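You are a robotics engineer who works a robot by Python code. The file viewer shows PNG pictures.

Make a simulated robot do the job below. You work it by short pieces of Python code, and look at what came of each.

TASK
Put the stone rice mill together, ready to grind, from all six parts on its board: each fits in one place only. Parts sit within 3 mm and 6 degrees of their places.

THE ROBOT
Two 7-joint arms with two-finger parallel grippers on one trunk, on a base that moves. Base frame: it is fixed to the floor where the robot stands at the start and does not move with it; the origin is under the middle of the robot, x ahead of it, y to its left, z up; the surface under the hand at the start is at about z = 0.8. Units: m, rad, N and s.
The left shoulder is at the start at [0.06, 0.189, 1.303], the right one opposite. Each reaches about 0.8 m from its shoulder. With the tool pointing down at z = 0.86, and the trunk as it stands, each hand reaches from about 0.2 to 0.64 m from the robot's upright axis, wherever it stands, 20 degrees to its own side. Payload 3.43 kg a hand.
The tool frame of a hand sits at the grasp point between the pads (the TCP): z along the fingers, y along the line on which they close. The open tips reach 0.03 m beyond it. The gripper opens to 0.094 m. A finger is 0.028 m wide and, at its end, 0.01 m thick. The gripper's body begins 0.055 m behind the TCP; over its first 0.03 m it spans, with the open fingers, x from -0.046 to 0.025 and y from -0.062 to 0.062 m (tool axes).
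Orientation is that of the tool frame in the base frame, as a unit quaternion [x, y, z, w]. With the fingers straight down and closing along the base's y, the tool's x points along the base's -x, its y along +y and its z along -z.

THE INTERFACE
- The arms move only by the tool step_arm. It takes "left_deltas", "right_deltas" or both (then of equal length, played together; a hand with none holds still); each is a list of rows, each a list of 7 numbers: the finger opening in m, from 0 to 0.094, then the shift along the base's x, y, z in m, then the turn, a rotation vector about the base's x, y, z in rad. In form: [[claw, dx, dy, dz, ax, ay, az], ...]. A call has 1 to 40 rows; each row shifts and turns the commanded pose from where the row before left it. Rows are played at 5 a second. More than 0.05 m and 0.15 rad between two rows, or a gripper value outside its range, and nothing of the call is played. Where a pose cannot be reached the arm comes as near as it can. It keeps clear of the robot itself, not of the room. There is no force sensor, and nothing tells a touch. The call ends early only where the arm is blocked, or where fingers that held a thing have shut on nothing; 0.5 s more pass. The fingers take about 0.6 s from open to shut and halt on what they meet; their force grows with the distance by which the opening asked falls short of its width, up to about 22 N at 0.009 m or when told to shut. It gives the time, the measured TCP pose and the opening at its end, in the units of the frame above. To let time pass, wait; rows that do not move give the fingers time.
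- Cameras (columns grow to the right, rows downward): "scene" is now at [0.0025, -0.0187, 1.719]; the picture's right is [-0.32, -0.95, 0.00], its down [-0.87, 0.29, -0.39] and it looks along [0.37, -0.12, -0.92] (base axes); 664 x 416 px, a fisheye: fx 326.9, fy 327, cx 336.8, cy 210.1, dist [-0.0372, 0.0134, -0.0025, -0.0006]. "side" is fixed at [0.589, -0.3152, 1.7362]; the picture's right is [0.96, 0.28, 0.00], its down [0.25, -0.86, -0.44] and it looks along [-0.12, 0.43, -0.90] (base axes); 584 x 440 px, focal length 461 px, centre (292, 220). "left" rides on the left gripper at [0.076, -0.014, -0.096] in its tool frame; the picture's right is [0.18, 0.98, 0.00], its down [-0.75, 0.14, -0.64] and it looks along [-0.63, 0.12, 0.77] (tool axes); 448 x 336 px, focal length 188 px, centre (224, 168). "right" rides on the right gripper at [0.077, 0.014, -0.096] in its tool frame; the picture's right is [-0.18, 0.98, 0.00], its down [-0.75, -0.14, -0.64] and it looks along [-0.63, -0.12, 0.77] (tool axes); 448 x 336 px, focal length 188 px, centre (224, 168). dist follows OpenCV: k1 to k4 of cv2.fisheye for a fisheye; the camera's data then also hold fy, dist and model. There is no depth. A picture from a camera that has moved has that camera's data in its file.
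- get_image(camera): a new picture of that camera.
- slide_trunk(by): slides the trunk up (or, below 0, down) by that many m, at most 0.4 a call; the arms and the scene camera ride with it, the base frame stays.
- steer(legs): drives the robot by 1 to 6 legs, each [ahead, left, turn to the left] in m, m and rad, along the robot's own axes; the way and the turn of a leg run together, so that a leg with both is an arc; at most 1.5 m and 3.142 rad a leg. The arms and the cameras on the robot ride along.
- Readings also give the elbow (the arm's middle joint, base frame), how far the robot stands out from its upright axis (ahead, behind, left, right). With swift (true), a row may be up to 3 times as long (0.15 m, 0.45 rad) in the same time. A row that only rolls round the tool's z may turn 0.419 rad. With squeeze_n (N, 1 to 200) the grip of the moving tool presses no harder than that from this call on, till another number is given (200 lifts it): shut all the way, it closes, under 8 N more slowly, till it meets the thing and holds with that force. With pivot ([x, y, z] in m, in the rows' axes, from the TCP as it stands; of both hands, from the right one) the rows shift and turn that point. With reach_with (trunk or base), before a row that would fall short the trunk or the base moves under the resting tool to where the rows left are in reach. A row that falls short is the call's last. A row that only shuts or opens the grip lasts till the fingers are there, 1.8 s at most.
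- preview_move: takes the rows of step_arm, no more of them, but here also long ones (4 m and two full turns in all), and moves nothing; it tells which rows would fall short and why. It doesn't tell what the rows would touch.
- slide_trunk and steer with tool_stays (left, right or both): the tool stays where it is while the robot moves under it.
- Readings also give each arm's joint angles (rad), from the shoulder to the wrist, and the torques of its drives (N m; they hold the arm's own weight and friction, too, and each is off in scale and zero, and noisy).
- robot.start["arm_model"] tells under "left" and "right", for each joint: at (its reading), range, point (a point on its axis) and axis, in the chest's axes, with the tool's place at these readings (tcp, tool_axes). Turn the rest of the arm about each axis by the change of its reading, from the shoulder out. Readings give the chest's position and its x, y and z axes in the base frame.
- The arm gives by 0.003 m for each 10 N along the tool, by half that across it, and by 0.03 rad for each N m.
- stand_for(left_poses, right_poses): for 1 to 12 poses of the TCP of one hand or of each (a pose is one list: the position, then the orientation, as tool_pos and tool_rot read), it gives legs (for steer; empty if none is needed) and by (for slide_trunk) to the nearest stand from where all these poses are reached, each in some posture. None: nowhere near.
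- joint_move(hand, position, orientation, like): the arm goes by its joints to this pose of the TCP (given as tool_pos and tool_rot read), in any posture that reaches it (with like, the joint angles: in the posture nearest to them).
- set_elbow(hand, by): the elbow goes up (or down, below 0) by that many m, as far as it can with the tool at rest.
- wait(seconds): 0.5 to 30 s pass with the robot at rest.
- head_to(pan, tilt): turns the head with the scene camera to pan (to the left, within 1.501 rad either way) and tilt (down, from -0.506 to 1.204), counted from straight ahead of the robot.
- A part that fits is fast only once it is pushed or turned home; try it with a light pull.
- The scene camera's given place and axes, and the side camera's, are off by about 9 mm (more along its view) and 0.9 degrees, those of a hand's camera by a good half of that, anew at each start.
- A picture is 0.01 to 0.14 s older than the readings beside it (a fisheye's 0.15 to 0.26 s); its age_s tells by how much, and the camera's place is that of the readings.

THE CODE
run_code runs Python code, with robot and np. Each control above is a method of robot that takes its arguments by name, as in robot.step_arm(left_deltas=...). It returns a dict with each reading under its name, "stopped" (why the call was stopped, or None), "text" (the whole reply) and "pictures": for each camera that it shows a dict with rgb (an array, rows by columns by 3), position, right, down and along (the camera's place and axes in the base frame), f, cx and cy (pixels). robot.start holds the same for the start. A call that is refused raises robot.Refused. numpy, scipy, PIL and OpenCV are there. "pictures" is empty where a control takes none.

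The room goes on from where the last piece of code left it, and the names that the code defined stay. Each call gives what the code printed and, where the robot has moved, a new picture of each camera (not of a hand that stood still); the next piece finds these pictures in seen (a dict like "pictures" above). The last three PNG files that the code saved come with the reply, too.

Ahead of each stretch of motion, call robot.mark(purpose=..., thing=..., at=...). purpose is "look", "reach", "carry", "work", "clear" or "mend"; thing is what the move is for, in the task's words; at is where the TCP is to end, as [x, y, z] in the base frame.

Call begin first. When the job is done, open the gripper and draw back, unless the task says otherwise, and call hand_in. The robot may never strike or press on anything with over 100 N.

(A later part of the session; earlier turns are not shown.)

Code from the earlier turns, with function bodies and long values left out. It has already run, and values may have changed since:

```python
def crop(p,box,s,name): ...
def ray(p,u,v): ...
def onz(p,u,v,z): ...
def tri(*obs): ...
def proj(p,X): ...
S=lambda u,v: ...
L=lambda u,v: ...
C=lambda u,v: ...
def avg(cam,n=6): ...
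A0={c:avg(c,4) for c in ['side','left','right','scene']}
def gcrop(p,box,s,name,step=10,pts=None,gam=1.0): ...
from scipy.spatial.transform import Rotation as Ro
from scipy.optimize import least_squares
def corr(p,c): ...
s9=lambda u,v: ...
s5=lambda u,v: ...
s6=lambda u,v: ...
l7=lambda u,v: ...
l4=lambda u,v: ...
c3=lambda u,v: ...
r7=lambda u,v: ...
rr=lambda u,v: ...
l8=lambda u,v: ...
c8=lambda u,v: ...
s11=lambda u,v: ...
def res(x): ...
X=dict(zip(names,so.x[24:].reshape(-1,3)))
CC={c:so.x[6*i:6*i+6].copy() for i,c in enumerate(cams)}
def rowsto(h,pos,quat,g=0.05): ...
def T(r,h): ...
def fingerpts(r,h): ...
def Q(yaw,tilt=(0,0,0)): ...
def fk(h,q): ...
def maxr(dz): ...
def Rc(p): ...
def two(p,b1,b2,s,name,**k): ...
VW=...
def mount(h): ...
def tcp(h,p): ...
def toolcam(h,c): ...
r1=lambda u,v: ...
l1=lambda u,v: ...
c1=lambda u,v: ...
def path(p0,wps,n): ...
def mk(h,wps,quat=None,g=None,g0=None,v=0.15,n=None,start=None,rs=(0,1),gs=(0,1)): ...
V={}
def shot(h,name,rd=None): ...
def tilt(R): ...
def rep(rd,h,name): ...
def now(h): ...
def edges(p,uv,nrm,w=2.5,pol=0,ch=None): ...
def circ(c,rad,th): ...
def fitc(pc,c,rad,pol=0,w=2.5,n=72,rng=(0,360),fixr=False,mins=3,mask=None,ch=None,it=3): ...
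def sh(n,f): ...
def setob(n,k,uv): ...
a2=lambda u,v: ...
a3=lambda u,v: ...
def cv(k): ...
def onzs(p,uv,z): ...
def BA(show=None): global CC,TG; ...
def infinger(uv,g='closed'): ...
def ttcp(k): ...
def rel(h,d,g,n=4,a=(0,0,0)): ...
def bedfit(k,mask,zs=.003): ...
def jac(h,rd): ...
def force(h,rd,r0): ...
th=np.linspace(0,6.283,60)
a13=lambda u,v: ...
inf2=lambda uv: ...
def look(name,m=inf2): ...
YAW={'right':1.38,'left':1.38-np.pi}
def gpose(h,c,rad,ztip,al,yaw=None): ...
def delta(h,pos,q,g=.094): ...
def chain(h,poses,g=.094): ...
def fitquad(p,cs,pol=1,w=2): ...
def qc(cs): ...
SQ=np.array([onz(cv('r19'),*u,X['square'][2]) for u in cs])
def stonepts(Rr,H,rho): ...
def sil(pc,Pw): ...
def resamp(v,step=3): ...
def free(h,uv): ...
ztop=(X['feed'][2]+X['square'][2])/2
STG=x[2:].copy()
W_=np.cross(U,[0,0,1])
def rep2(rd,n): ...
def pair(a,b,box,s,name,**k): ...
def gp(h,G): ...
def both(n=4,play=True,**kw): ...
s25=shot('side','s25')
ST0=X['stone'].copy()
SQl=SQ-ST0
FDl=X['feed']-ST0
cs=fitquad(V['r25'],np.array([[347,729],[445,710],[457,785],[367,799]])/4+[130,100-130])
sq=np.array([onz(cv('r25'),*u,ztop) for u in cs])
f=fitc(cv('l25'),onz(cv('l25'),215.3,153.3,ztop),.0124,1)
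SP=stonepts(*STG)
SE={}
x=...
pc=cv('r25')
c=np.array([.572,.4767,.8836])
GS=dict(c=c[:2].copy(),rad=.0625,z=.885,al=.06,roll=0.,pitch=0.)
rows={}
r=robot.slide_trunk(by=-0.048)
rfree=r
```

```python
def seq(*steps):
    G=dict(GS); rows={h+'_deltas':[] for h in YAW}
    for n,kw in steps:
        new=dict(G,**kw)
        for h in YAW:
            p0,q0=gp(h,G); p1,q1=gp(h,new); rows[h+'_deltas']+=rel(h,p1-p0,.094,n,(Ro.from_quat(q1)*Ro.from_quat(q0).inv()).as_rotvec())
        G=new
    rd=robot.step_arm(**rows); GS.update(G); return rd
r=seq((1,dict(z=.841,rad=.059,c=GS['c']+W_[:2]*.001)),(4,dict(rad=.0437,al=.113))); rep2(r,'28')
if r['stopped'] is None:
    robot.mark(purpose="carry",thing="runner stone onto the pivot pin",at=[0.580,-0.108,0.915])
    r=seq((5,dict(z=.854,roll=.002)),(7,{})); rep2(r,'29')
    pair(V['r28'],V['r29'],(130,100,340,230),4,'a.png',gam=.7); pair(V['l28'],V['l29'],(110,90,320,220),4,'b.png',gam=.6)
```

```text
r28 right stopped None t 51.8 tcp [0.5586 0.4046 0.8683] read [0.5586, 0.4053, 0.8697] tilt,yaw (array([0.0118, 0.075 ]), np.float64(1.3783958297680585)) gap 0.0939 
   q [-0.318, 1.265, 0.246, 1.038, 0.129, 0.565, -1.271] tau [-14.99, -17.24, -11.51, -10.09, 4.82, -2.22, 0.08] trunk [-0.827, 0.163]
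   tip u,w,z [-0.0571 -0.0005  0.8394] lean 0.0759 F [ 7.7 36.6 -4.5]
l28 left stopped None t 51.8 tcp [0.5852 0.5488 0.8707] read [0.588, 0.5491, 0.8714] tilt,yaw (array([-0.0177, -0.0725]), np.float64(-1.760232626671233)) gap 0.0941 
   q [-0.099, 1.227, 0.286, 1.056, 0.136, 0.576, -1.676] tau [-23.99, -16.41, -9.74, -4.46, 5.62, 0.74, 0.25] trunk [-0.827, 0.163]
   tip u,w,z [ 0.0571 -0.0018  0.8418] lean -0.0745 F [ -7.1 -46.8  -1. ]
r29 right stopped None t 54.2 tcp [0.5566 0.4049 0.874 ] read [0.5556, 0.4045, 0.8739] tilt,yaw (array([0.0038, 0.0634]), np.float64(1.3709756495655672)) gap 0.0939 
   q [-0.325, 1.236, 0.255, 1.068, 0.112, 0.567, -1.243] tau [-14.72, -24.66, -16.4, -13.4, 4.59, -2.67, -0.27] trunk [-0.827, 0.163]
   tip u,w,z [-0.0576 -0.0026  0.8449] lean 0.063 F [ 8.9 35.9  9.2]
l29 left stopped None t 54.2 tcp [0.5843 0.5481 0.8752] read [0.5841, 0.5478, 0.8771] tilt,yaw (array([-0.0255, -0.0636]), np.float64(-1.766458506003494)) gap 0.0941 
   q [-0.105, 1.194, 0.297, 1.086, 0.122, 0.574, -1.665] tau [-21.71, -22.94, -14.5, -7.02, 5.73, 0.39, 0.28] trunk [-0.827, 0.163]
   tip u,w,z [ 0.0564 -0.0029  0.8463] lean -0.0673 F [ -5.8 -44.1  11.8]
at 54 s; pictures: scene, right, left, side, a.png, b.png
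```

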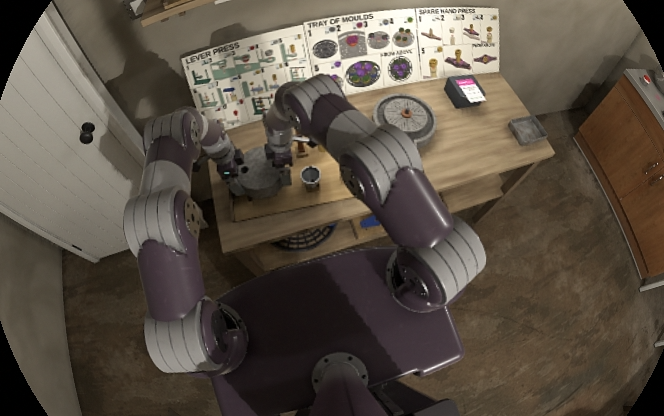

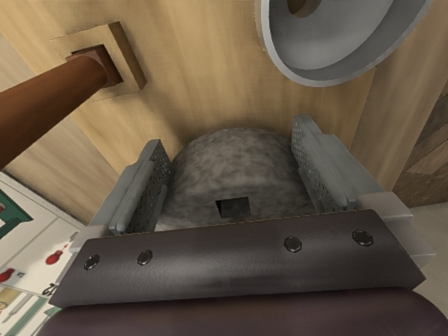

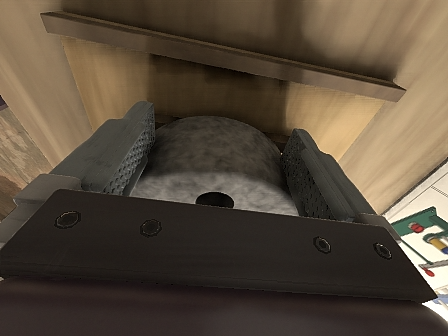

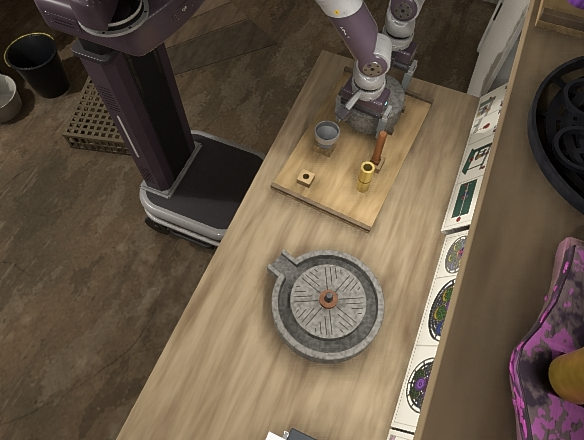

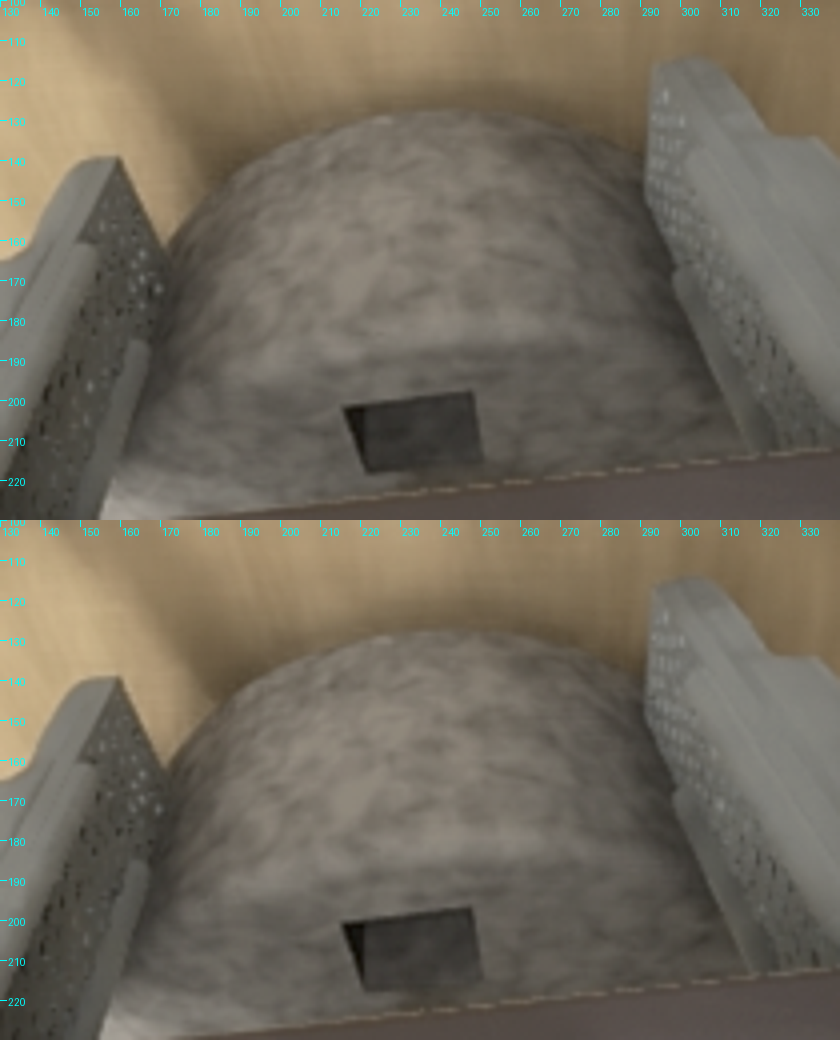

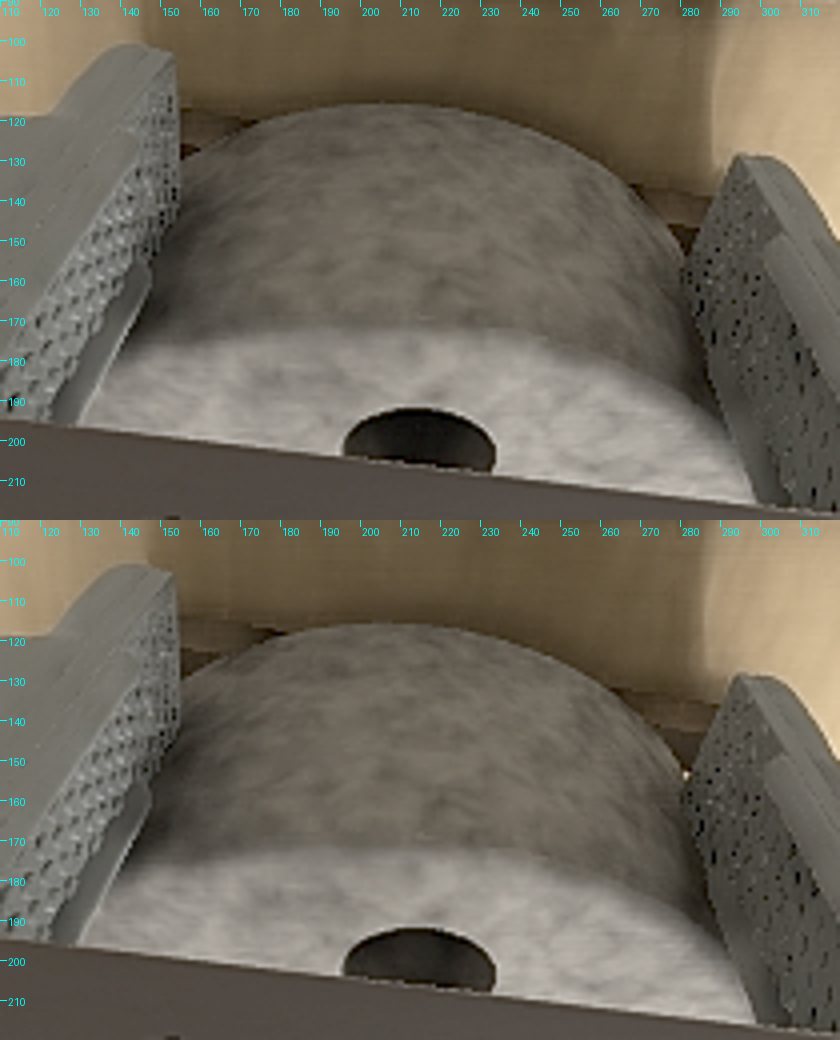

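```python
r=robot.slide_trunk(by=0.006); GS['z']+=.006; rep2(r,'30')
if r['stopped'] is None and abs(force('right',r,rfree)[1])>30:
    r=robot.slide_trunk(by=0.118); GS['z']+=.118; rep2(r,'31'); print(r['robot x, y, heading'],r['chest position'],r['chest axes'])
    pair(V['r29'],V['r31'],(130,100,340,230),4,'a.png',gam=.7); pair(V['l29'],V['l31'],(110,90,320,220),4,'b.png',gam=.6)
```

```text
r30 right stopped None t 55.1 tcp [0.556  0.4051 0.8784] read [0.5557, 0.4062, 0.879] tilt,yaw (array([0.0021, 0.062 ]), np.float64(1.3703060979327402)) gap 0.0939 
   q [-0.325, 1.227, 0.26, 1.07, 0.11, 0.569, -1.241] tau [-14.38, -25.48, -16.91, -12.88, 4.54, -2.55, -0.24] trunk [-0.833, 0.157]
   tip u,w,z [-0.0575 -0.0033  0.8493] lean 0.0612 F [ 8.2 35.1 11.5]
l30 left stopped None t 55.1 tcp [0.585  0.5486 0.8807] read [0.5851, 0.5494, 0.8813] tilt,yaw (array([-0.0236, -0.0654]), np.float64(-1.76562866964105)) gap 0.0941 
   q [-0.105, 1.196, 0.278, 1.105, 0.124, 0.572, -1.667] tau [-21.66, -23.83, -14.23, -6.73, 5.73, 0.37, 0.29] trunk [-0.833, 0.157]
   tip u,w,z [ 0.057  -0.0022  0.8517] lean -0.0687 F [ -5.8 -44.   12.7]
r31 right stopped None t 57.1 tcp [0.5576 0.4049 0.9966] read [0.5563, 0.4048, 0.9974] tilt,yaw (array([0.0013, 0.0619]), np.float64(1.3697395182247338)) gap 0.0939 
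   q [-0.325, 1.229, 0.239, 1.091, 0.112, 0.565, -1.243] tau [-14.26, -25.36, -16.3, -12.59, 4.55, -2.57, -0.23] trunk [-0.951, 0.039]
   tip u,w,z [-0.0574 -0.0017  0.9675] lean 0.061 F [ 8.2 34.9 10.7]
l31 left stopped None t 57.1 tcp [0.5848 0.5486 0.9986] read [0.585, 0.5485, 1.0] tilt,yaw (array([-0.0238, -0.0647]), np.float64(-1.7671110501983724)) gap 0.0941 
   q [-0.105, 1.197, 0.258, 1.126, 0.124, 0.569, -1.667] tau [-22.06, -23.56, -14.15, -6.67, 5.66, 0.37, 0.3] trunk [-0.951, 0.039]
   tip u,w,z [ 0.057  -0.0025  0.9697] lean -0.068 F [ -5.9 -44.4  12.2]
[0.0353, 0.4785, -0.102] [0.0403, 0.4785, 1.3755] [[0.9949, -0.1009, -0.0054], [0.1009, 0.9949, -0.0006], [0.0055, 0.0001, 1.0]]
at 57 s; pictures: scene, right, left, side, a.png, b.png
```

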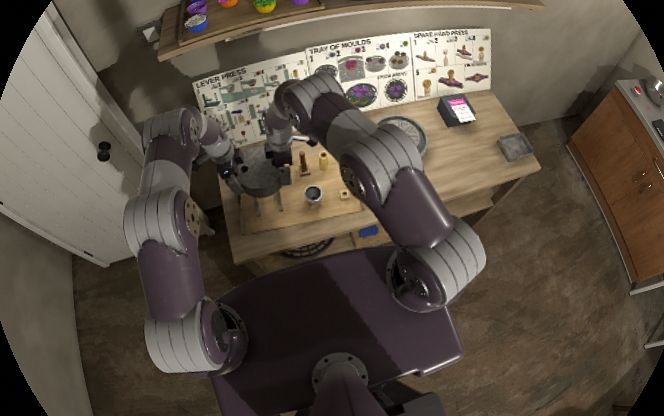

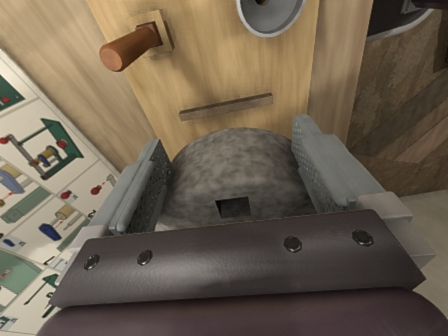

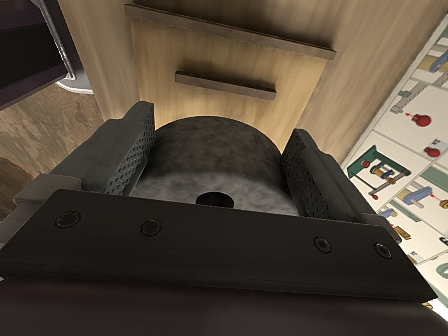

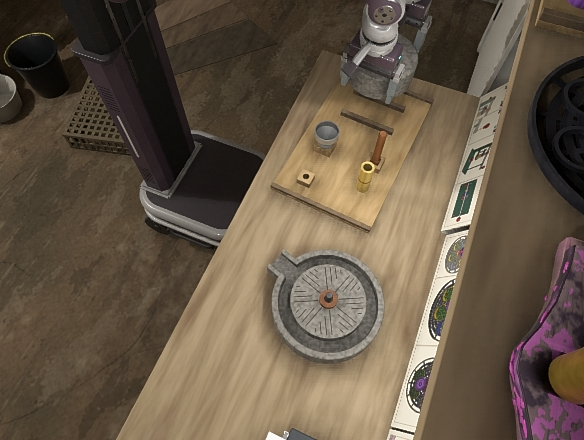

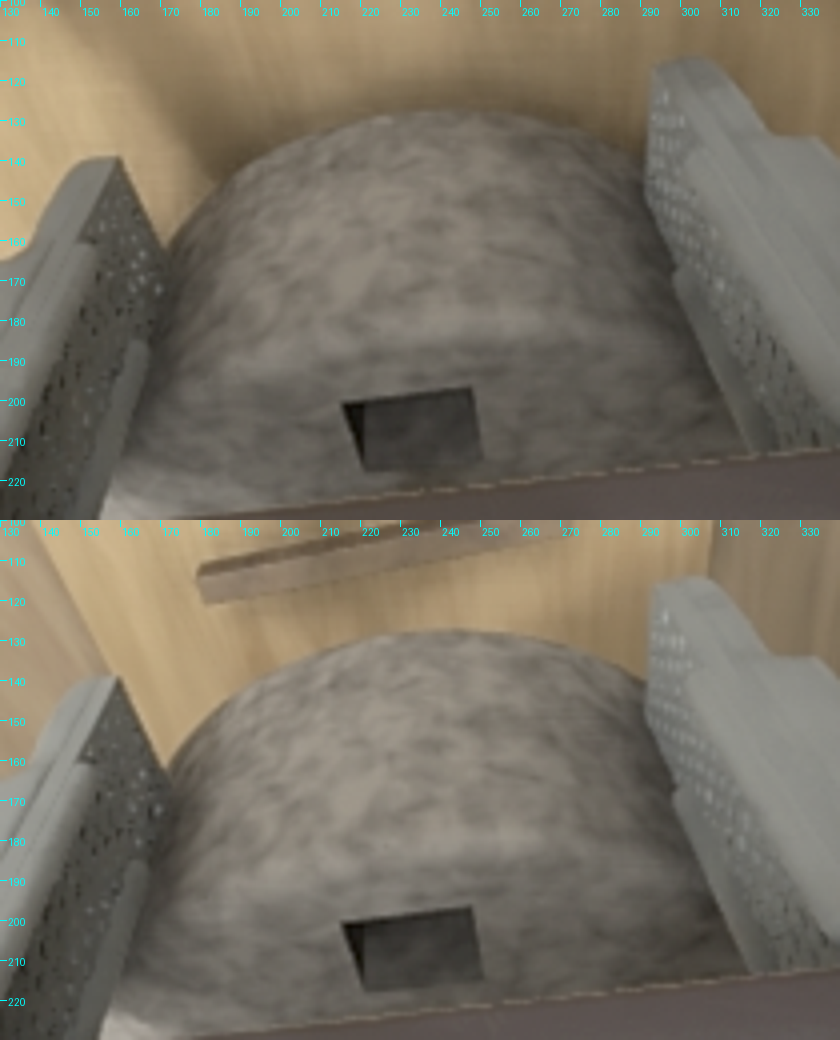

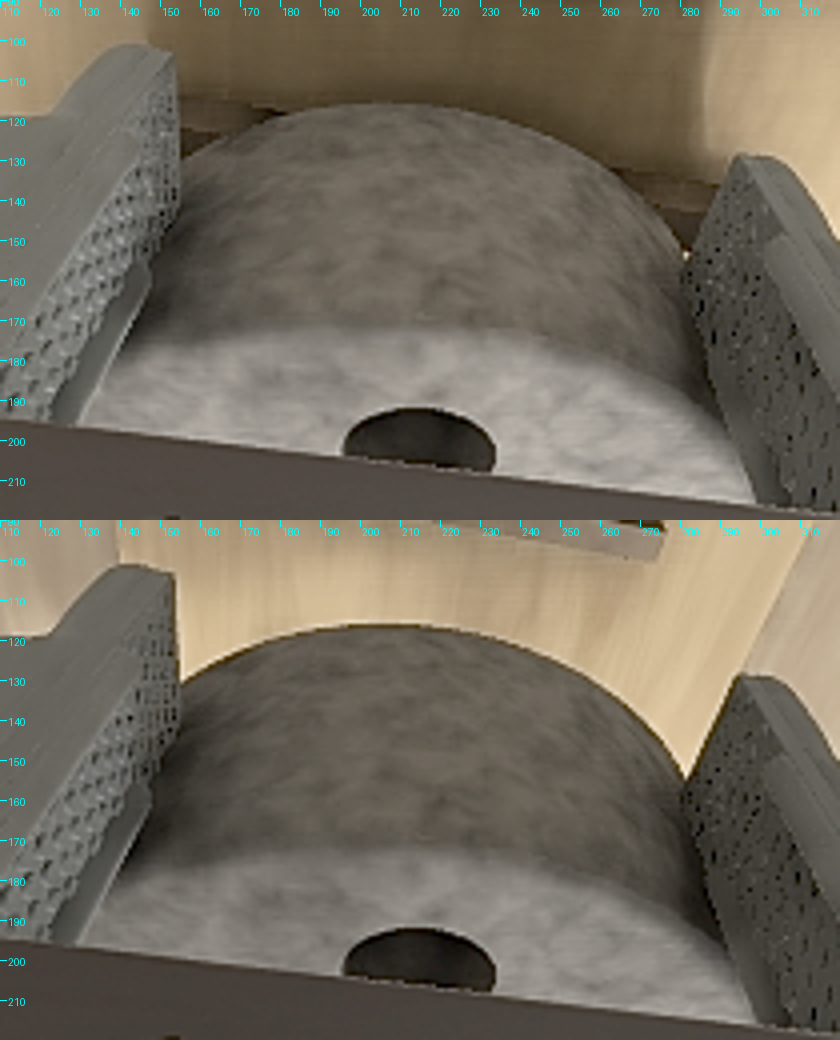

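```python
VW['l31']=('left',V['l31']); VW['r31']=('right',V['r31'])
Rb=Ro.from_rotvec([0,0,-.101]).as_matrix(); b0=np.array([.034,.477,0])
for z in(.2,.25,.3): print(z,[Rb.T@(onz(cv('l31'),u,v,z)-b0) for u,v in((93,92),(75,91))],[Rb.T@(onz(cv('r31'),u,v,z)-b0) for u,v in((368,38),(400,30))],Rb.T@(onz(cv('side'),263,157,z)-b0))
sc=shot('scene','c31'); pc=corr(sc,CC['scene'])
for z in(.2,.3,.4): print('low shelf',z,[onz(pc,u,v,z)[:2] for u,v in[(262,272),(490,207)]])
print('table edge',[onz(pc,u,v,.8)[:2] for u,v in[(236,260),(540,168)]])
gcrop(V['l31'],(0,0,150,130),6,'a.png',gam=.6); gcrop(V['r31'],(320,0,448,110),6,'b.png',gam=.6)
```

```text
0.2 [array([-0.0698, -0.2073,  0.2   ]), array([-0.154 , -0.2106,  0.2   ])] [array([-0.02  ,  0.1925,  0.2   ]), array([-0.1349,  0.1997,  0.2   ])] [0.1425 0.2003 0.2   ]
0.25 [array([-0.0354, -0.1842,  0.25  ]), array([-0.1149, -0.1874,  0.25  ])] [array([0.01 , 0.176, 0.25 ]), array([-0.0984,  0.1828,  0.25  ])] [0.1586 0.1701 0.25  ]
0.3 [array([-0.0011, -0.1612,  0.3   ]), array([-0.0758, -0.1642,  0.3   ])] [array([0.0399, 0.1596, 0.3   ]), array([-0.0619,  0.1659,  0.3   ])] [0.1747 0.1398 0.3   ]
low shelf 0.2 [array([0.5086, 0.6712]), array([ 0.3278, -0.6502])]
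low shelf 0.3 [array([0.4796, 0.6585]), array([ 0.31  , -0.5808])]
low shelf 0.4 [array([0.4507, 0.6459]), array([ 0.2923, -0.5113])]
table edge [array([0.4057, 0.6642]), array([ 0.2682, -0.5828])]
at 57 s; pictures: a.png, b.png
```

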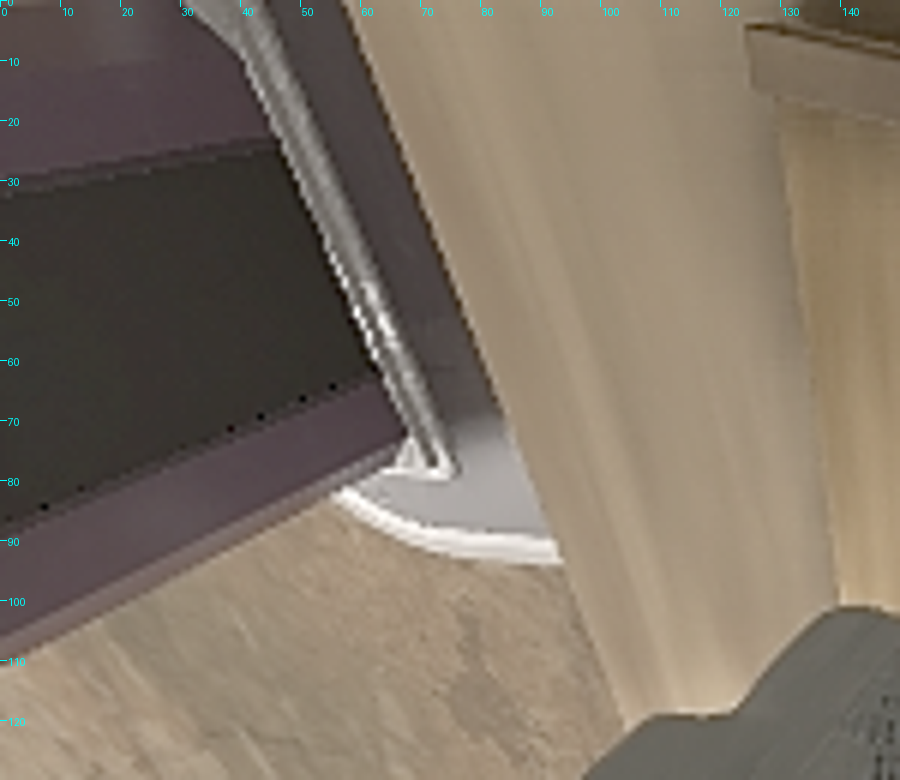

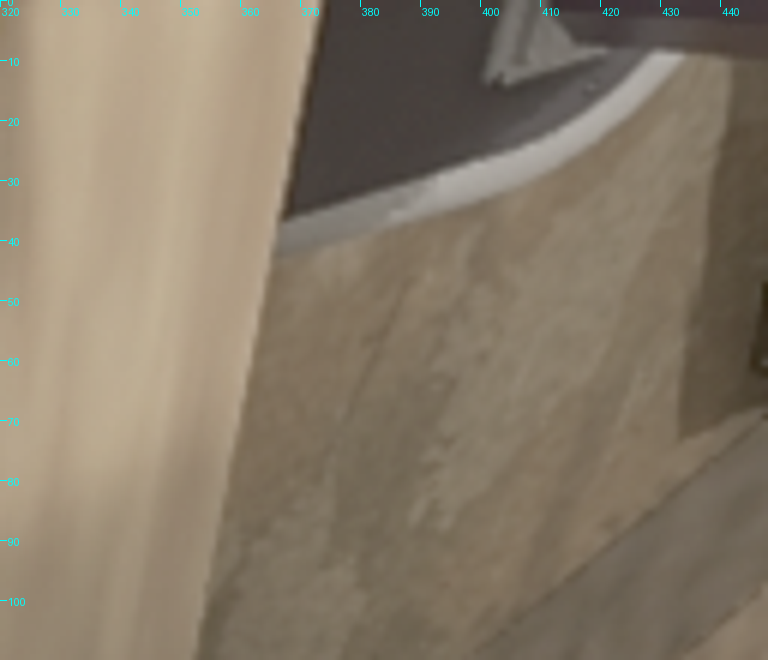

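```python
for k in('l31','r31'): VW.pop(k)
r=robot.steer(legs=[[0.0746,-0.5096,0]]); GS['c']=GS['c']+[.0228,-.5145]; rep2(r,'32'); print(r['robot x, y, heading'])
s32=shot('side','s32'); c32=shot('scene','c32')
for k,n in(('r32','a.png'),('l32','b.png')):
    pc=corr(V[k],CC[V[k]['cam']]); gcrop(pc,(100,20,350,230),4,n,pts=proj(pc,circ(X['hole'],.0744,th)),gam=.8)
gcrop(s32,(250,200,410,380),5,'c.png',gam=.8)
```

```text
r32 right stopped None t 74.8 tcp [ 0.5801 -0.1056  0.9984] read [0.5803, -0.1055, 0.9973] tilt,yaw (array([0.0001, 0.0614]), np.float64(1.3745577670057576)) gap 0.0939 
   q [-0.325, 1.227, 0.239, 1.093, 0.11, 0.564, -1.241] tau [-14.66, -24.81, -16.02, -13.17, 4.6, -2.55, -0.21] trunk [-0.949, 0.041]
   tip u,w,z [-0.0536 -0.0028  0.9693] lean 0.0603 F [ 7.9 35.8  9.9]
l32 left stopped None t 74.8 tcp [0.609  0.0375 0.9988] read [0.6076, 0.0373, 1.0005] tilt,yaw (array([-0.023 , -0.0636]), np.float64(-1.7637949264204096)) gap 0.0941 
   q [-0.105, 1.196, 0.258, 1.127, 0.124, 0.569, -1.667] tau [-22.27, -23.06, -14.41, -7.4, 5.85, 0.32, 0.3] trunk [-0.949, 0.041]
   tip u,w,z [ 0.0607 -0.0017  0.9698] lean -0.0668 F [ -5.  -45.5  11.5]
[0.0536, -0.0367, -0.093]
at 75 s; pictures: scene, right, left, side, a.png, b.png, c.png
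```

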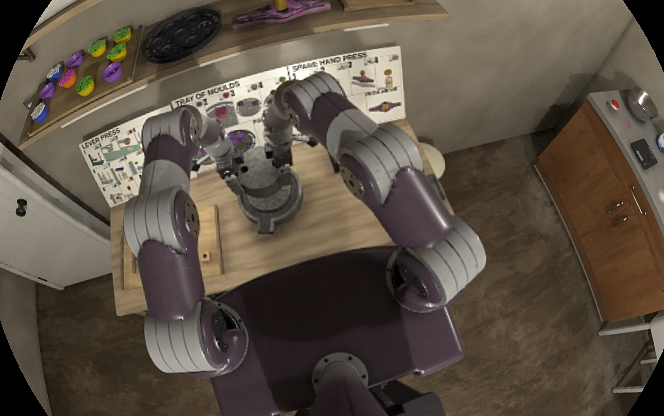

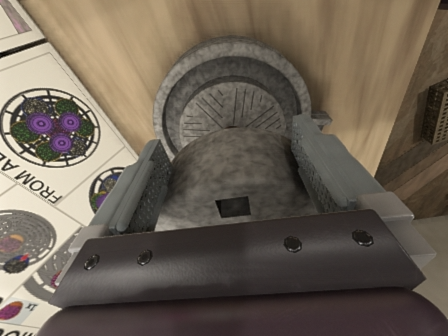

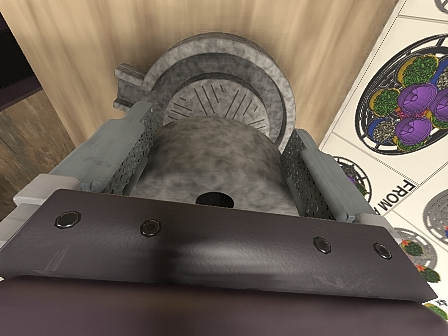

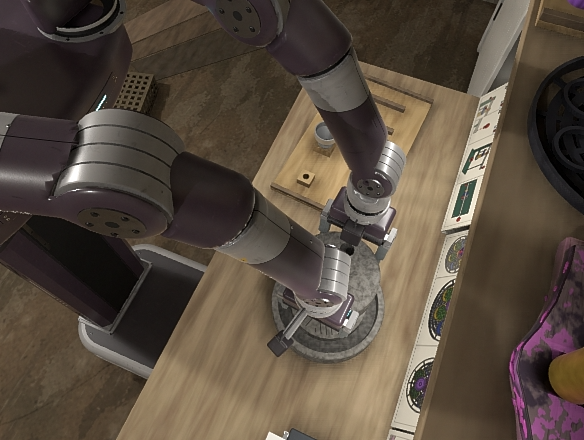

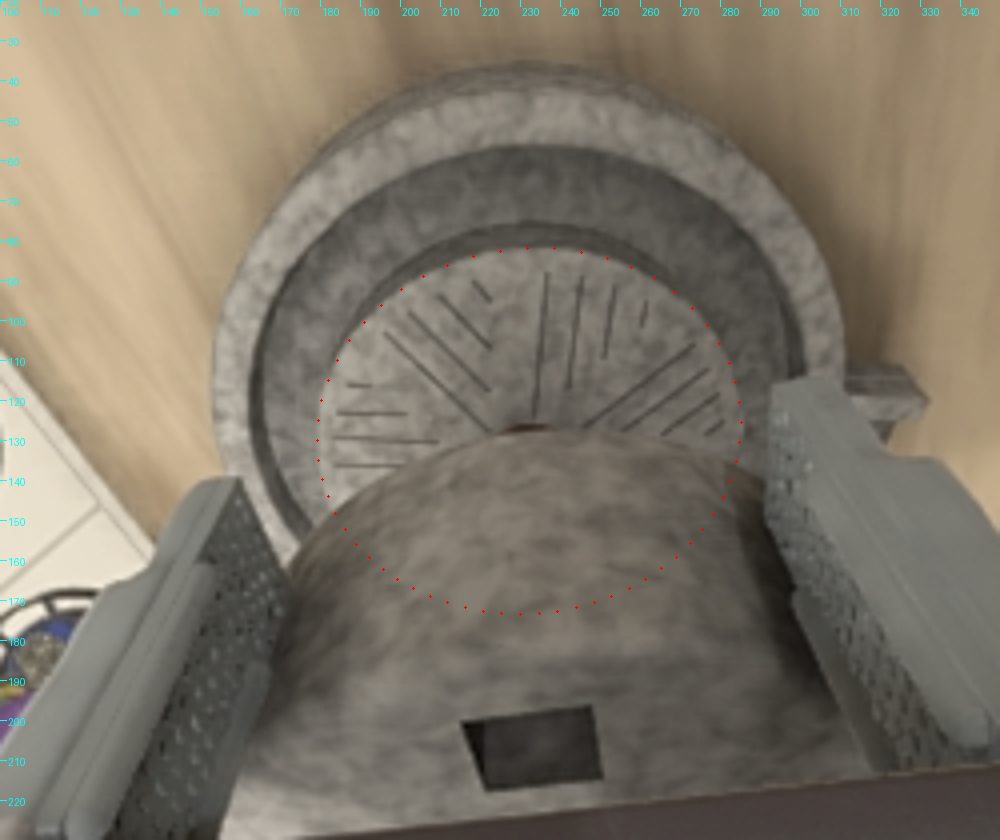

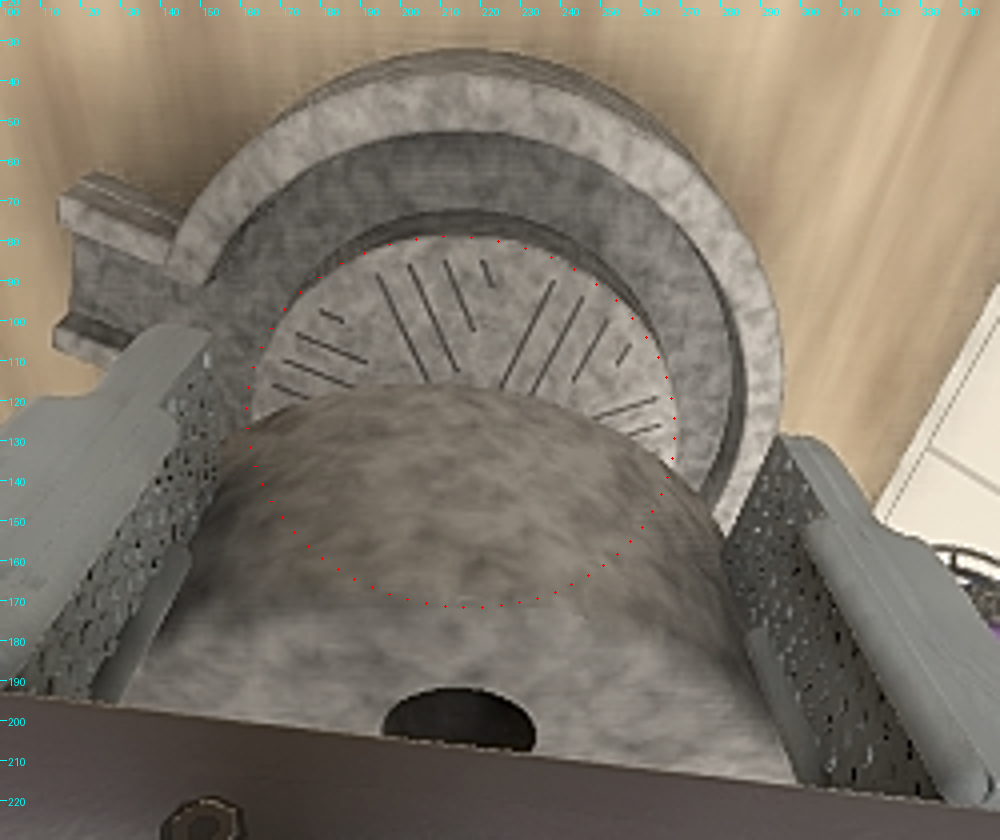

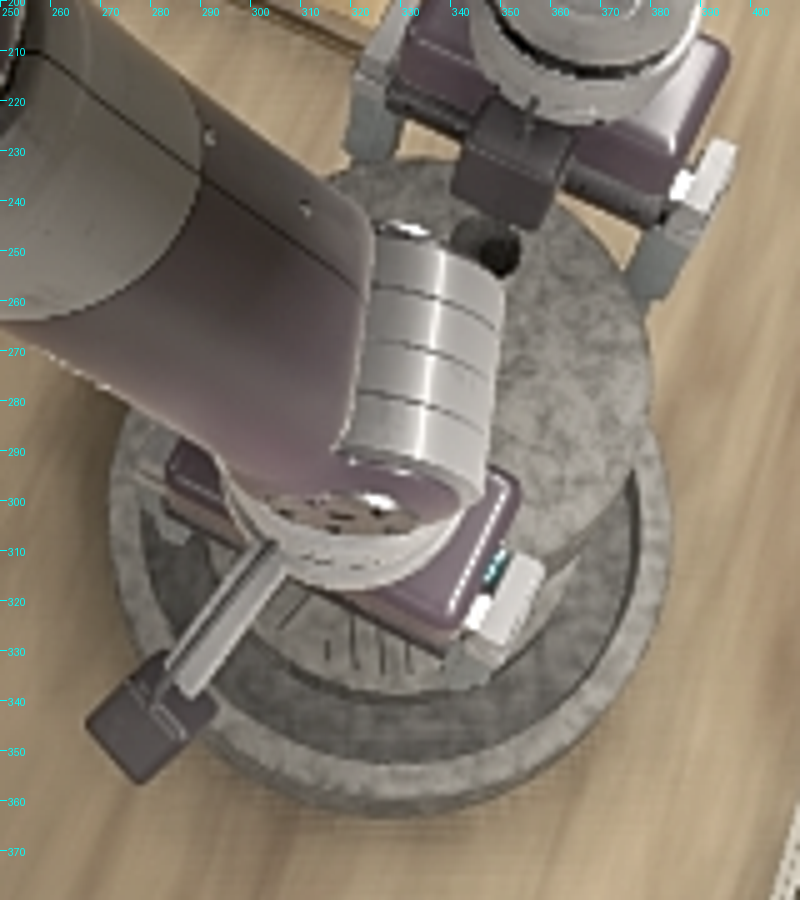

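```python
r=robot.slide_trunk(by=-0.056); GS['z']-=.056; rep2(r,'33'); rhang=r
# trough rim model from earlier views
RE={}
for k in('r4','r15','right','side'):
    pc=cv(k); f=fitc(pc,[*X['hole'][:2],.846],.0995,1,mask=lambda uv:(uv[:,1]<150)|(k in('right','side')),mins=6,w=3); RE[k]=f['e']; sh(k,f)
so=least_squares(lambda x:np.concatenate([np.linalg.norm(onzs(cv(k),e,x[1])[:,:2]-X['hole'][:2],axis=1)-x[0] for k,e in RE.items()])*1000,[.1,.846],loss='cauchy',f_scale=.3,x_scale=.001); RIM=so.x; print(RIM,np.median(abs(so.fun)))
# stone outline in each hand camera (clear background)
SO={}
for h in YAW:
    p=V[h[0]+'31']; pc=corr(p,CC[h]); uv,n=resamp(sil(pc,SP+[.571,.4768,1.0115])[0],2); q=dict(pc); q['rgb']=np.log(pc['rgb']+8.)*100
    e0,st0=edges(q,uv,n,4,1,[1,0,-1]); e,st=edges(pc,e0,n,1.5,1); ok=(st0>3)&(st>5)&free(h,e); SO[h]=e[ok]; print(h,ok.sum(),((e-uv)*n).sum(1)[ok][::6].round(1))
def dcirc(pc,e,c,rad):
    q=onzs(pc,e,c[2]); d=q-c; nn=np.linalg.norm(d,axis=1); return np.sign(nn-rad)*np.linalg.norm(proj(pc,c+d*rad/nn[:,None])-e,axis=1)
def above(h,uv):
    e=SO[h][np.argsort(SO[h][:,0])]; return free(h,uv)&(uv[:,1]<np.interp(uv[:,0],e[:,0],e[:,1])-3)
def stonepose(n,draw=True):
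    D={}
    for h in YAW:
        pc=corr(V[h[0]+n],CC[h]); m=lambda uv:above(h,uv)
        D[h]=(fitc(pc,X['hole'],.0744,-1,mask=m,n=150,fixr=True,mins=4)['e'],fitc(pc,[*X['hole'][:2],RIM[1]],RIM[0],1,mask=m,n=150,fixr=True,mins=4)['e'])
    def rs(x):
        out=[]; Rs=Ro.from_rotvec([*x[15:17],0]); Pw=Rs.apply(SP+[0,0,STG[1]])+x[12:15]
        for i,h in enumerate(YAW):
            dv=x[6*i:6*i+6]; pc=corr(V[h[0]+n],CC[h]+dv); eq=sil(pc,Pw)[1]
            out+=[dcirc(pc,D[h][0],X['hole'],.0744)/.5,dcirc(pc,D[h][1],np.array([*X['hole'][:2],RIM[1]]),RIM[0])/.5,dv[:3]/.0008,dv[3:]/.002,(SO[h]@eq[:,:2].T+eq[:,2]).max(1)/.5]
        out.append(x[15:17]/.02); return np.concatenate(out)
    tips=[(lambda t,R:t+R@[-.014,0,.03])(*tcp(h,V[h[0]+n])) for h in YAW]
    x0=np.r_[np.zeros(12),np.mean(tips,0)-[0,0,.02],0,0]
    so=least_squares(lambda y:rs(x0+(y-1)*1e-3),np.ones(17),loss='soft_l1',diff_step=1e-3); x=x0+(so.x-1)*1e-3
    tips=[(lambda t,R:t+R@[-.014,0,.03])(*tcp(h,corr(V[h[0]+n],x[6*i:6*i+6]))) for i,h in enumerate(YAW)]
    print('med',np.median(abs(so.fun)).round(2),'dv',x[:12]); print('bottom centre - bed',x[12:15]-X['hole'],'tilt',x[15:17],'| tips mid - bed',np.mean(tips,0)-X['hole'],'sep',tips[1]-tips[0])
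    if draw:
        for i,(h,nm) in enumerate(zip(YAW,('a.png','b.png'))):
            pc=corr(V[h[0]+n],CC[h]+x[6*i:6*i+6]); gcrop(pc,(100,20,350,230),4,nm,pts=np.vstack([*D[h],resamp(sil(pc,Ro.from_rotvec([*x[15:17],0]).apply(SP+[0,0,STG[1]])+x[12:15])[0])[0]]),gam=.8)
    return x[12:15]-X['hole']
stonepose('32',False); e33=stonepose('33')
VW['r18']=('right',V['r18']); c18,_=bedfit('r18',lambda uv:~((uv[:,1]>112)&(uv[:,0]>145)&(uv[:,0]<305))&(uv[:,1]<205)); f=fitc(cv('r18'),c18+[0,0,.0295],.0056,1,rng=(20,140),fixr=True); print('pin top rel. bed',f['c']-c18); VW.pop('r18');
```

```text
r33 right stopped None t 76.1 tcp [ 0.5799 -0.1071  0.9404] read [0.5809, -0.1067, 0.9422] tilt,yaw (array([0.0008, 0.0618]), np.float64(1.3748691836380746)) gap 0.0939 
   q [-0.325, 1.23, 0.246, 1.082, 0.11, 0.565, -1.243] tau [-14.43, -24.94, -17.1, -13.46, 4.61, -2.6, -0.29] trunk [-0.893, 0.097]
   tip u,w,z [-0.055  -0.0028  0.9113] lean 0.0608 F [ 8.3 35.6 10.7]
l33 left stopped None t 76.1 tcp [0.6084 0.0368 0.9444] read [0.609, 0.0359, 0.9456] tilt,yaw (array([-0.0232, -0.0645]), np.float64(-1.762571244674736)) gap 0.0941 
   q [-0.105, 1.199, 0.262, 1.121, 0.122, 0.569, -1.665] tau [-21.6, -23.05, -14.68, -7.08, 5.73, 0.43, 0.24] trunk [-0.893, 0.097]
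   tip u,w,z [ 0.0598 -0.0021  0.9154] lean -0.0678 F [ -5.5 -44.1  12.3]
r4 [ 0.5949 -0.0381  0.846 ] r 0.10032 uv [227.85 107.62] n 34 rms 0.00039
r15 [ 0.5944 -0.0364  0.846 ] r 0.10013 uv [226.46 116.33] n 28 rms 0.00025
right [ 0.5956 -0.0379  0.846 ] r 0.09941 uv [239.46 184.32] n 69 rms 0.00038
side [ 0.5938 -0.0371  0.846 ] r 0.09951 uv [328.06 301.52] n 70 rms 0.0003
[0.0991 0.8478] 0.28979313533641915
right 45 [1.7 2.2 2.  2.2 1.8 1.4 1.3 0.9]
left 57 [1.8 1.8 1.9 1.6 1.8 1.4 1.2 1.  0.6 0.4]
med 0.36 dv [ 0.0003 -0.      0.0004  0.0011 -0.0004 -0.0008 -0.0004  0.0011 -0.0011  0.0017 -0.0037 -0.0016]
bottom centre - bed [-0.0001  0.0041  0.0903] tilt [0.0089 0.0044] | tips mid - bed [-0.0001  0.0039  0.1125] sep [0.0221 0.112  0.0023]
med 0.39 dv [ 0.001   0.0022 -0.0016 -0.0003  0.0003 -0.0005 -0.0009  0.001  -0.0028  0.     -0.0016 -0.0005]
bottom centre - bed [-0.0006  0.0037  0.0354] tilt [ 0.0163 -0.0014] | tips mid - bed [-0.0008  0.0036  0.0585] sep [0.0221 0.1129 0.0041]
pin top rel. bed [0.     0.0014 0.0295]
at 76 s; pictures: scene, right, left, side, a.png, b.png
```

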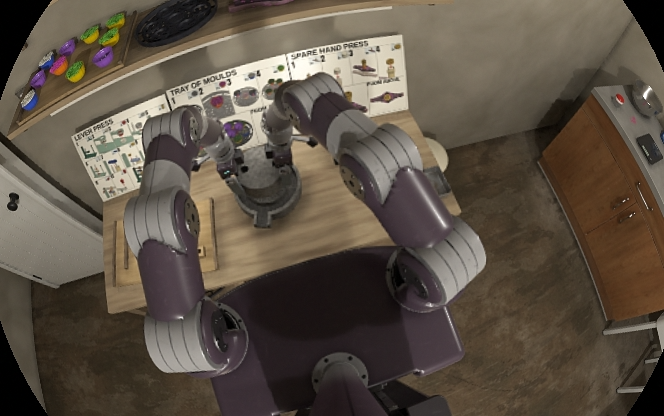

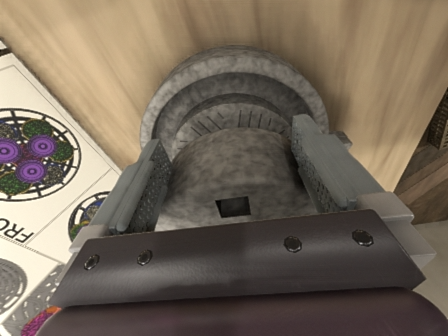

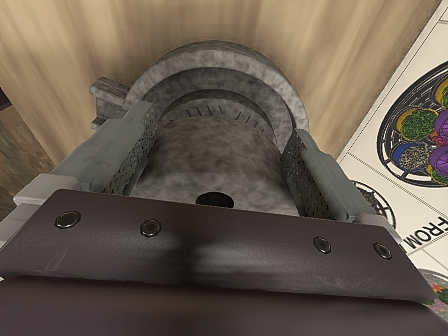

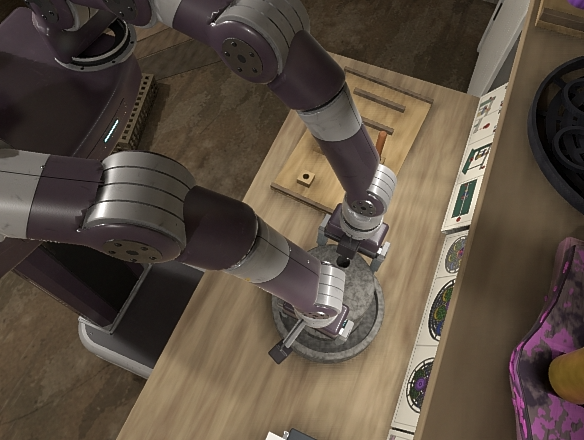

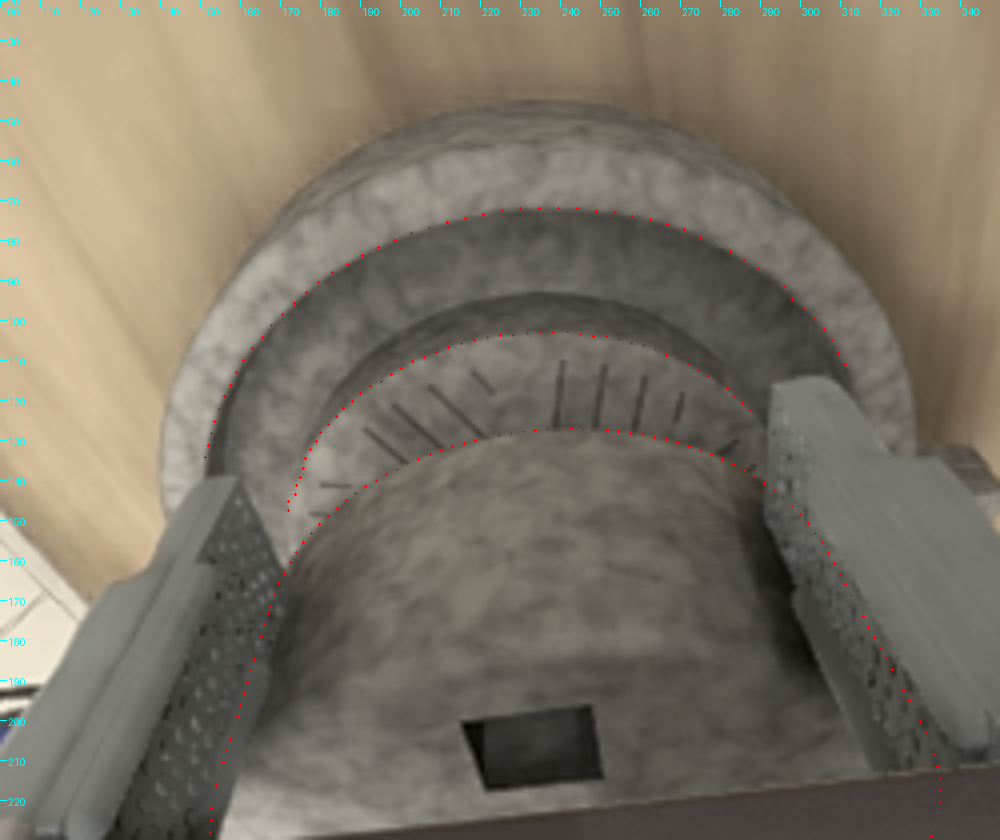

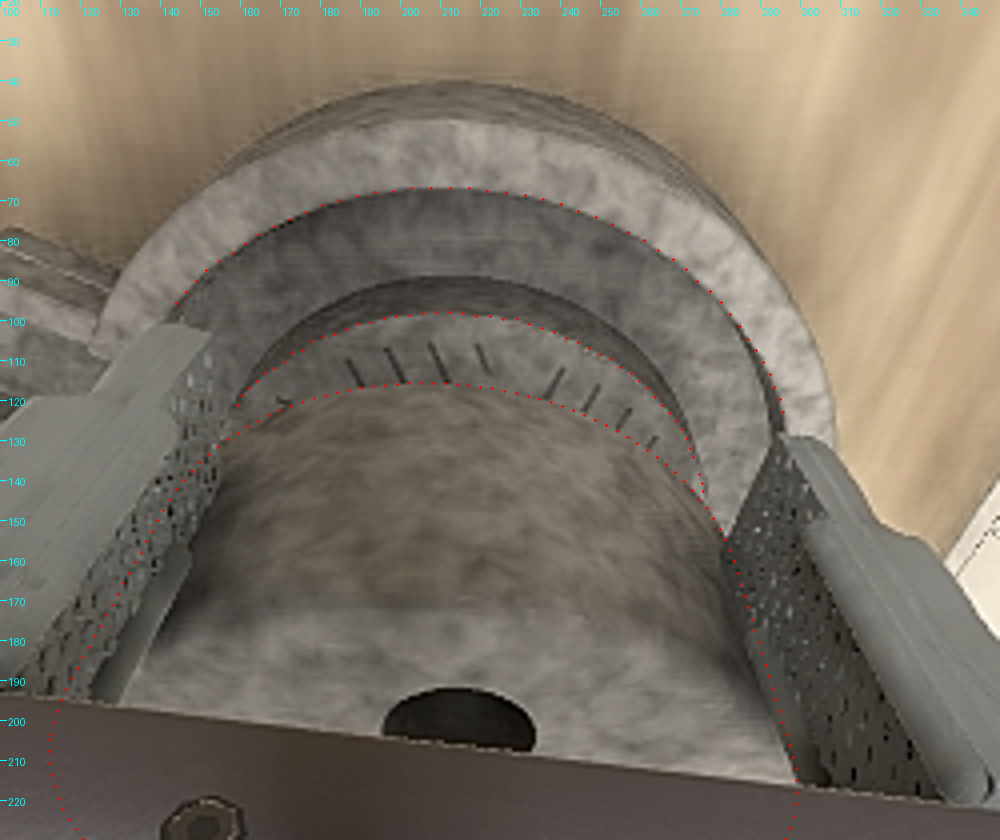

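```python
r=robot.steer(legs=[[0.0008,-0.0031,0]]); rep2(r,'34'); e34=stonepose('34',False)
```

```text
r34 right stopped None t 77.2 tcp [ 0.581  -0.109   0.9425] read [0.5793, -0.1091, 0.9428] tilt,yaw (array([0.0011, 0.063 ]), np.float64(1.3741832364378026)) gap 0.0939 
   q [-0.325, 1.229, 0.246, 1.084, 0.112, 0.564, -1.241] tau [-14.2, -24.41, -16.7, -13.77, 4.48, -2.49, -0.24] trunk [-0.895, 0.095]
   tip u,w,z [-0.0567 -0.0013  0.9134] lean 0.062 F [ 8.2 34.8 10.2]
l34 left stopped None t 77.2 tcp [0.6093 0.0361 0.9441] read [0.6086, 0.0346, 0.9435] tilt,yaw (array([-0.0219, -0.0675]), np.float64(-1.7630563235809844)) gap 0.0941 
   q [-0.105, 1.199, 0.262, 1.121, 0.126, 0.567, -1.669] tau [-21.77, -22.88, -14.47, -7.39, 5.69, 0.48, 0.28] trunk [-0.895, 0.095]
   tip u,w,z [ 0.0592 -0.0011  0.9152] lean -0.0704 F [ -5.6 -44.2  12. ]
med 0.41 dv [ 0.0011  0.0002 -0.0011 -0.0001  0.0002 -0.0008 -0.0009  0.0024 -0.0013 -0.     -0.0025 -0.0008]
bottom centre - bed [0.0001 0.0008 0.0354] tilt [ 0.0126 -0.0003] | tips mid - bed [-0.0001  0.0007  0.0585] sep [0.0221 0.1131 0.0034]
at 77 s; pictures: scene, side
```

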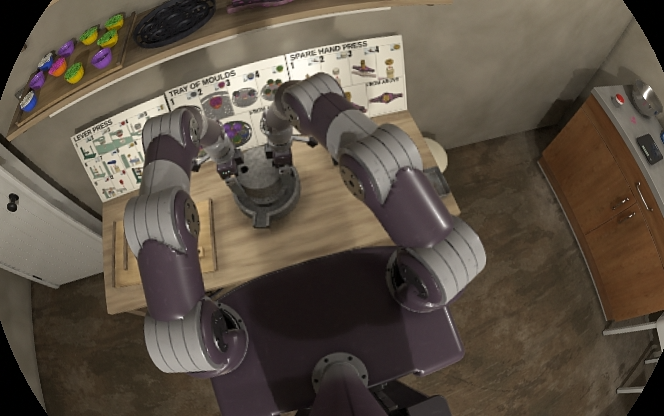

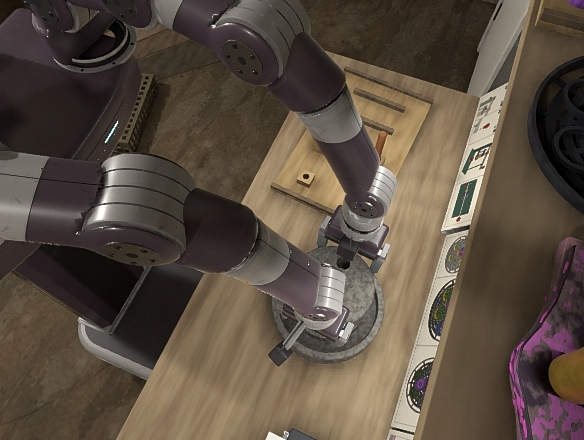

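```python
Wt=lambda rd:sum(force(h,rd,rfree)[2] for h in YAW)
r=robot.slide_trunk(by=-0.012); GS['z']-=.012; rep2(r,'35'); e=stonepose('35',False); print('W',Wt(r))
if r['stopped'] is None and Wt(r)>17 and e[2]<0.0255:
    r=robot.slide_trunk(by=-0.019); GS['z']-=.019; rep2(r,'36'); print('W',Wt(r))
    try: e=stonepose('36')
    except Exception as ex: print(ex)
```

```text
r35 right stopped None t 78.0 tcp [ 0.5799 -0.1092  0.9302] read [0.5808, -0.1086, 0.9286] tilt,yaw (array([0.0002, 0.0624]), np.float64(1.373133698468695)) gap 0.0939 
   q [-0.325, 1.23, 0.251, 1.077, 0.11, 0.565, -1.239] tau [-14.65, -24.95, -16.4, -13.25, 4.54, -2.64, -0.34] trunk [-0.883, 0.107]
   tip u,w,z [-0.0571 -0.0023  0.9011] lean 0.0613 F [ 8.4 35.7  9.9]
l35 left stopped None t 78.0 tcp [0.6076 0.0327 0.9326] read [0.6081, 0.0336, 0.9327] tilt,yaw (array([-0.0237, -0.0655]), np.float64(-1.7621177757869149)) gap 0.0941 
   q [-0.105, 1.204, 0.257, 1.122, 0.126, 0.567, -1.669] tau [-21.77, -22.93, -14.66, -7.11, 5.77, 0.26, 0.33] trunk [-0.883, 0.107]
   tip u,w,z [ 0.0556 -0.0021  0.9036] lean -0.0688 F [ -4.8 -44.6  11.2]
med 0.37 dv [ 0.0001  0.0005 -0.0012 -0.0004 -0.0004 -0.0005  0.0004  0.0001 -0.003   0.0002  0.0002 -0.0002]
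bottom centre - bed [0.0002 0.0004 0.0235] tilt [ 0.0139 -0.0008] | tips mid - bed [-0.0001  0.0002  0.0465] sep [0.0222 0.1129 0.0035]
W 21.1
r36 right stopped None t 79.0 tcp [ 0.5803 -0.1101  0.9109] read [0.581, -0.11, 0.9118] tilt,yaw (array([0.0009, 0.0621]), np.float64(1.3749136463274196)) gap 0.0939 
   q [-0.325, 1.23, 0.251, 1.077, 0.112, 0.565, -1.241] tau [-14.15, -24.08, -16.68, -13.31, 4.54, -2.53, -0.28] trunk [-0.864, 0.126]
   tip u,w,z [-0.058  -0.0018  0.8818] lean 0.0611 F [ 8.3 34.9  9.4]
l36 left stopped None t 79.0 tcp [0.6086 0.0334 0.9131] read [0.6094, 0.0342, 0.9125] tilt,yaw (array([-0.0206, -0.0657]), np.float64(-1.7627424760845665)) gap 0.0941 
   q [-0.105, 1.201, 0.269, 1.114, 0.124, 0.569, -1.667] tau [-21.7, -23.01, -14.82, -7.7, 5.71, 0.34, 0.32] trunk [-0.864, 0.126]
   tip u,w,z [ 0.0565 -0.0012  0.8841] lean -0.0684 F [ -4.9 -44.4  11.9]
W 21.3
med 0.4 dv [ 0.0007  0.0016 -0.0018 -0.0012  0.0004 -0.0003 -0.0006  0.0015 -0.0039 -0.0005 -0.0013 -0.0005]
bottom centre - bed [0.0001 0.0004 0.0052] tilt [ 0.0152 -0.0036] | tips mid - bed [-0.0003  0.0002  0.0286] sep [0.0222 0.1134 0.0036]
at 79 s; pictures: scene, right, left, side, a.png, b.png
```

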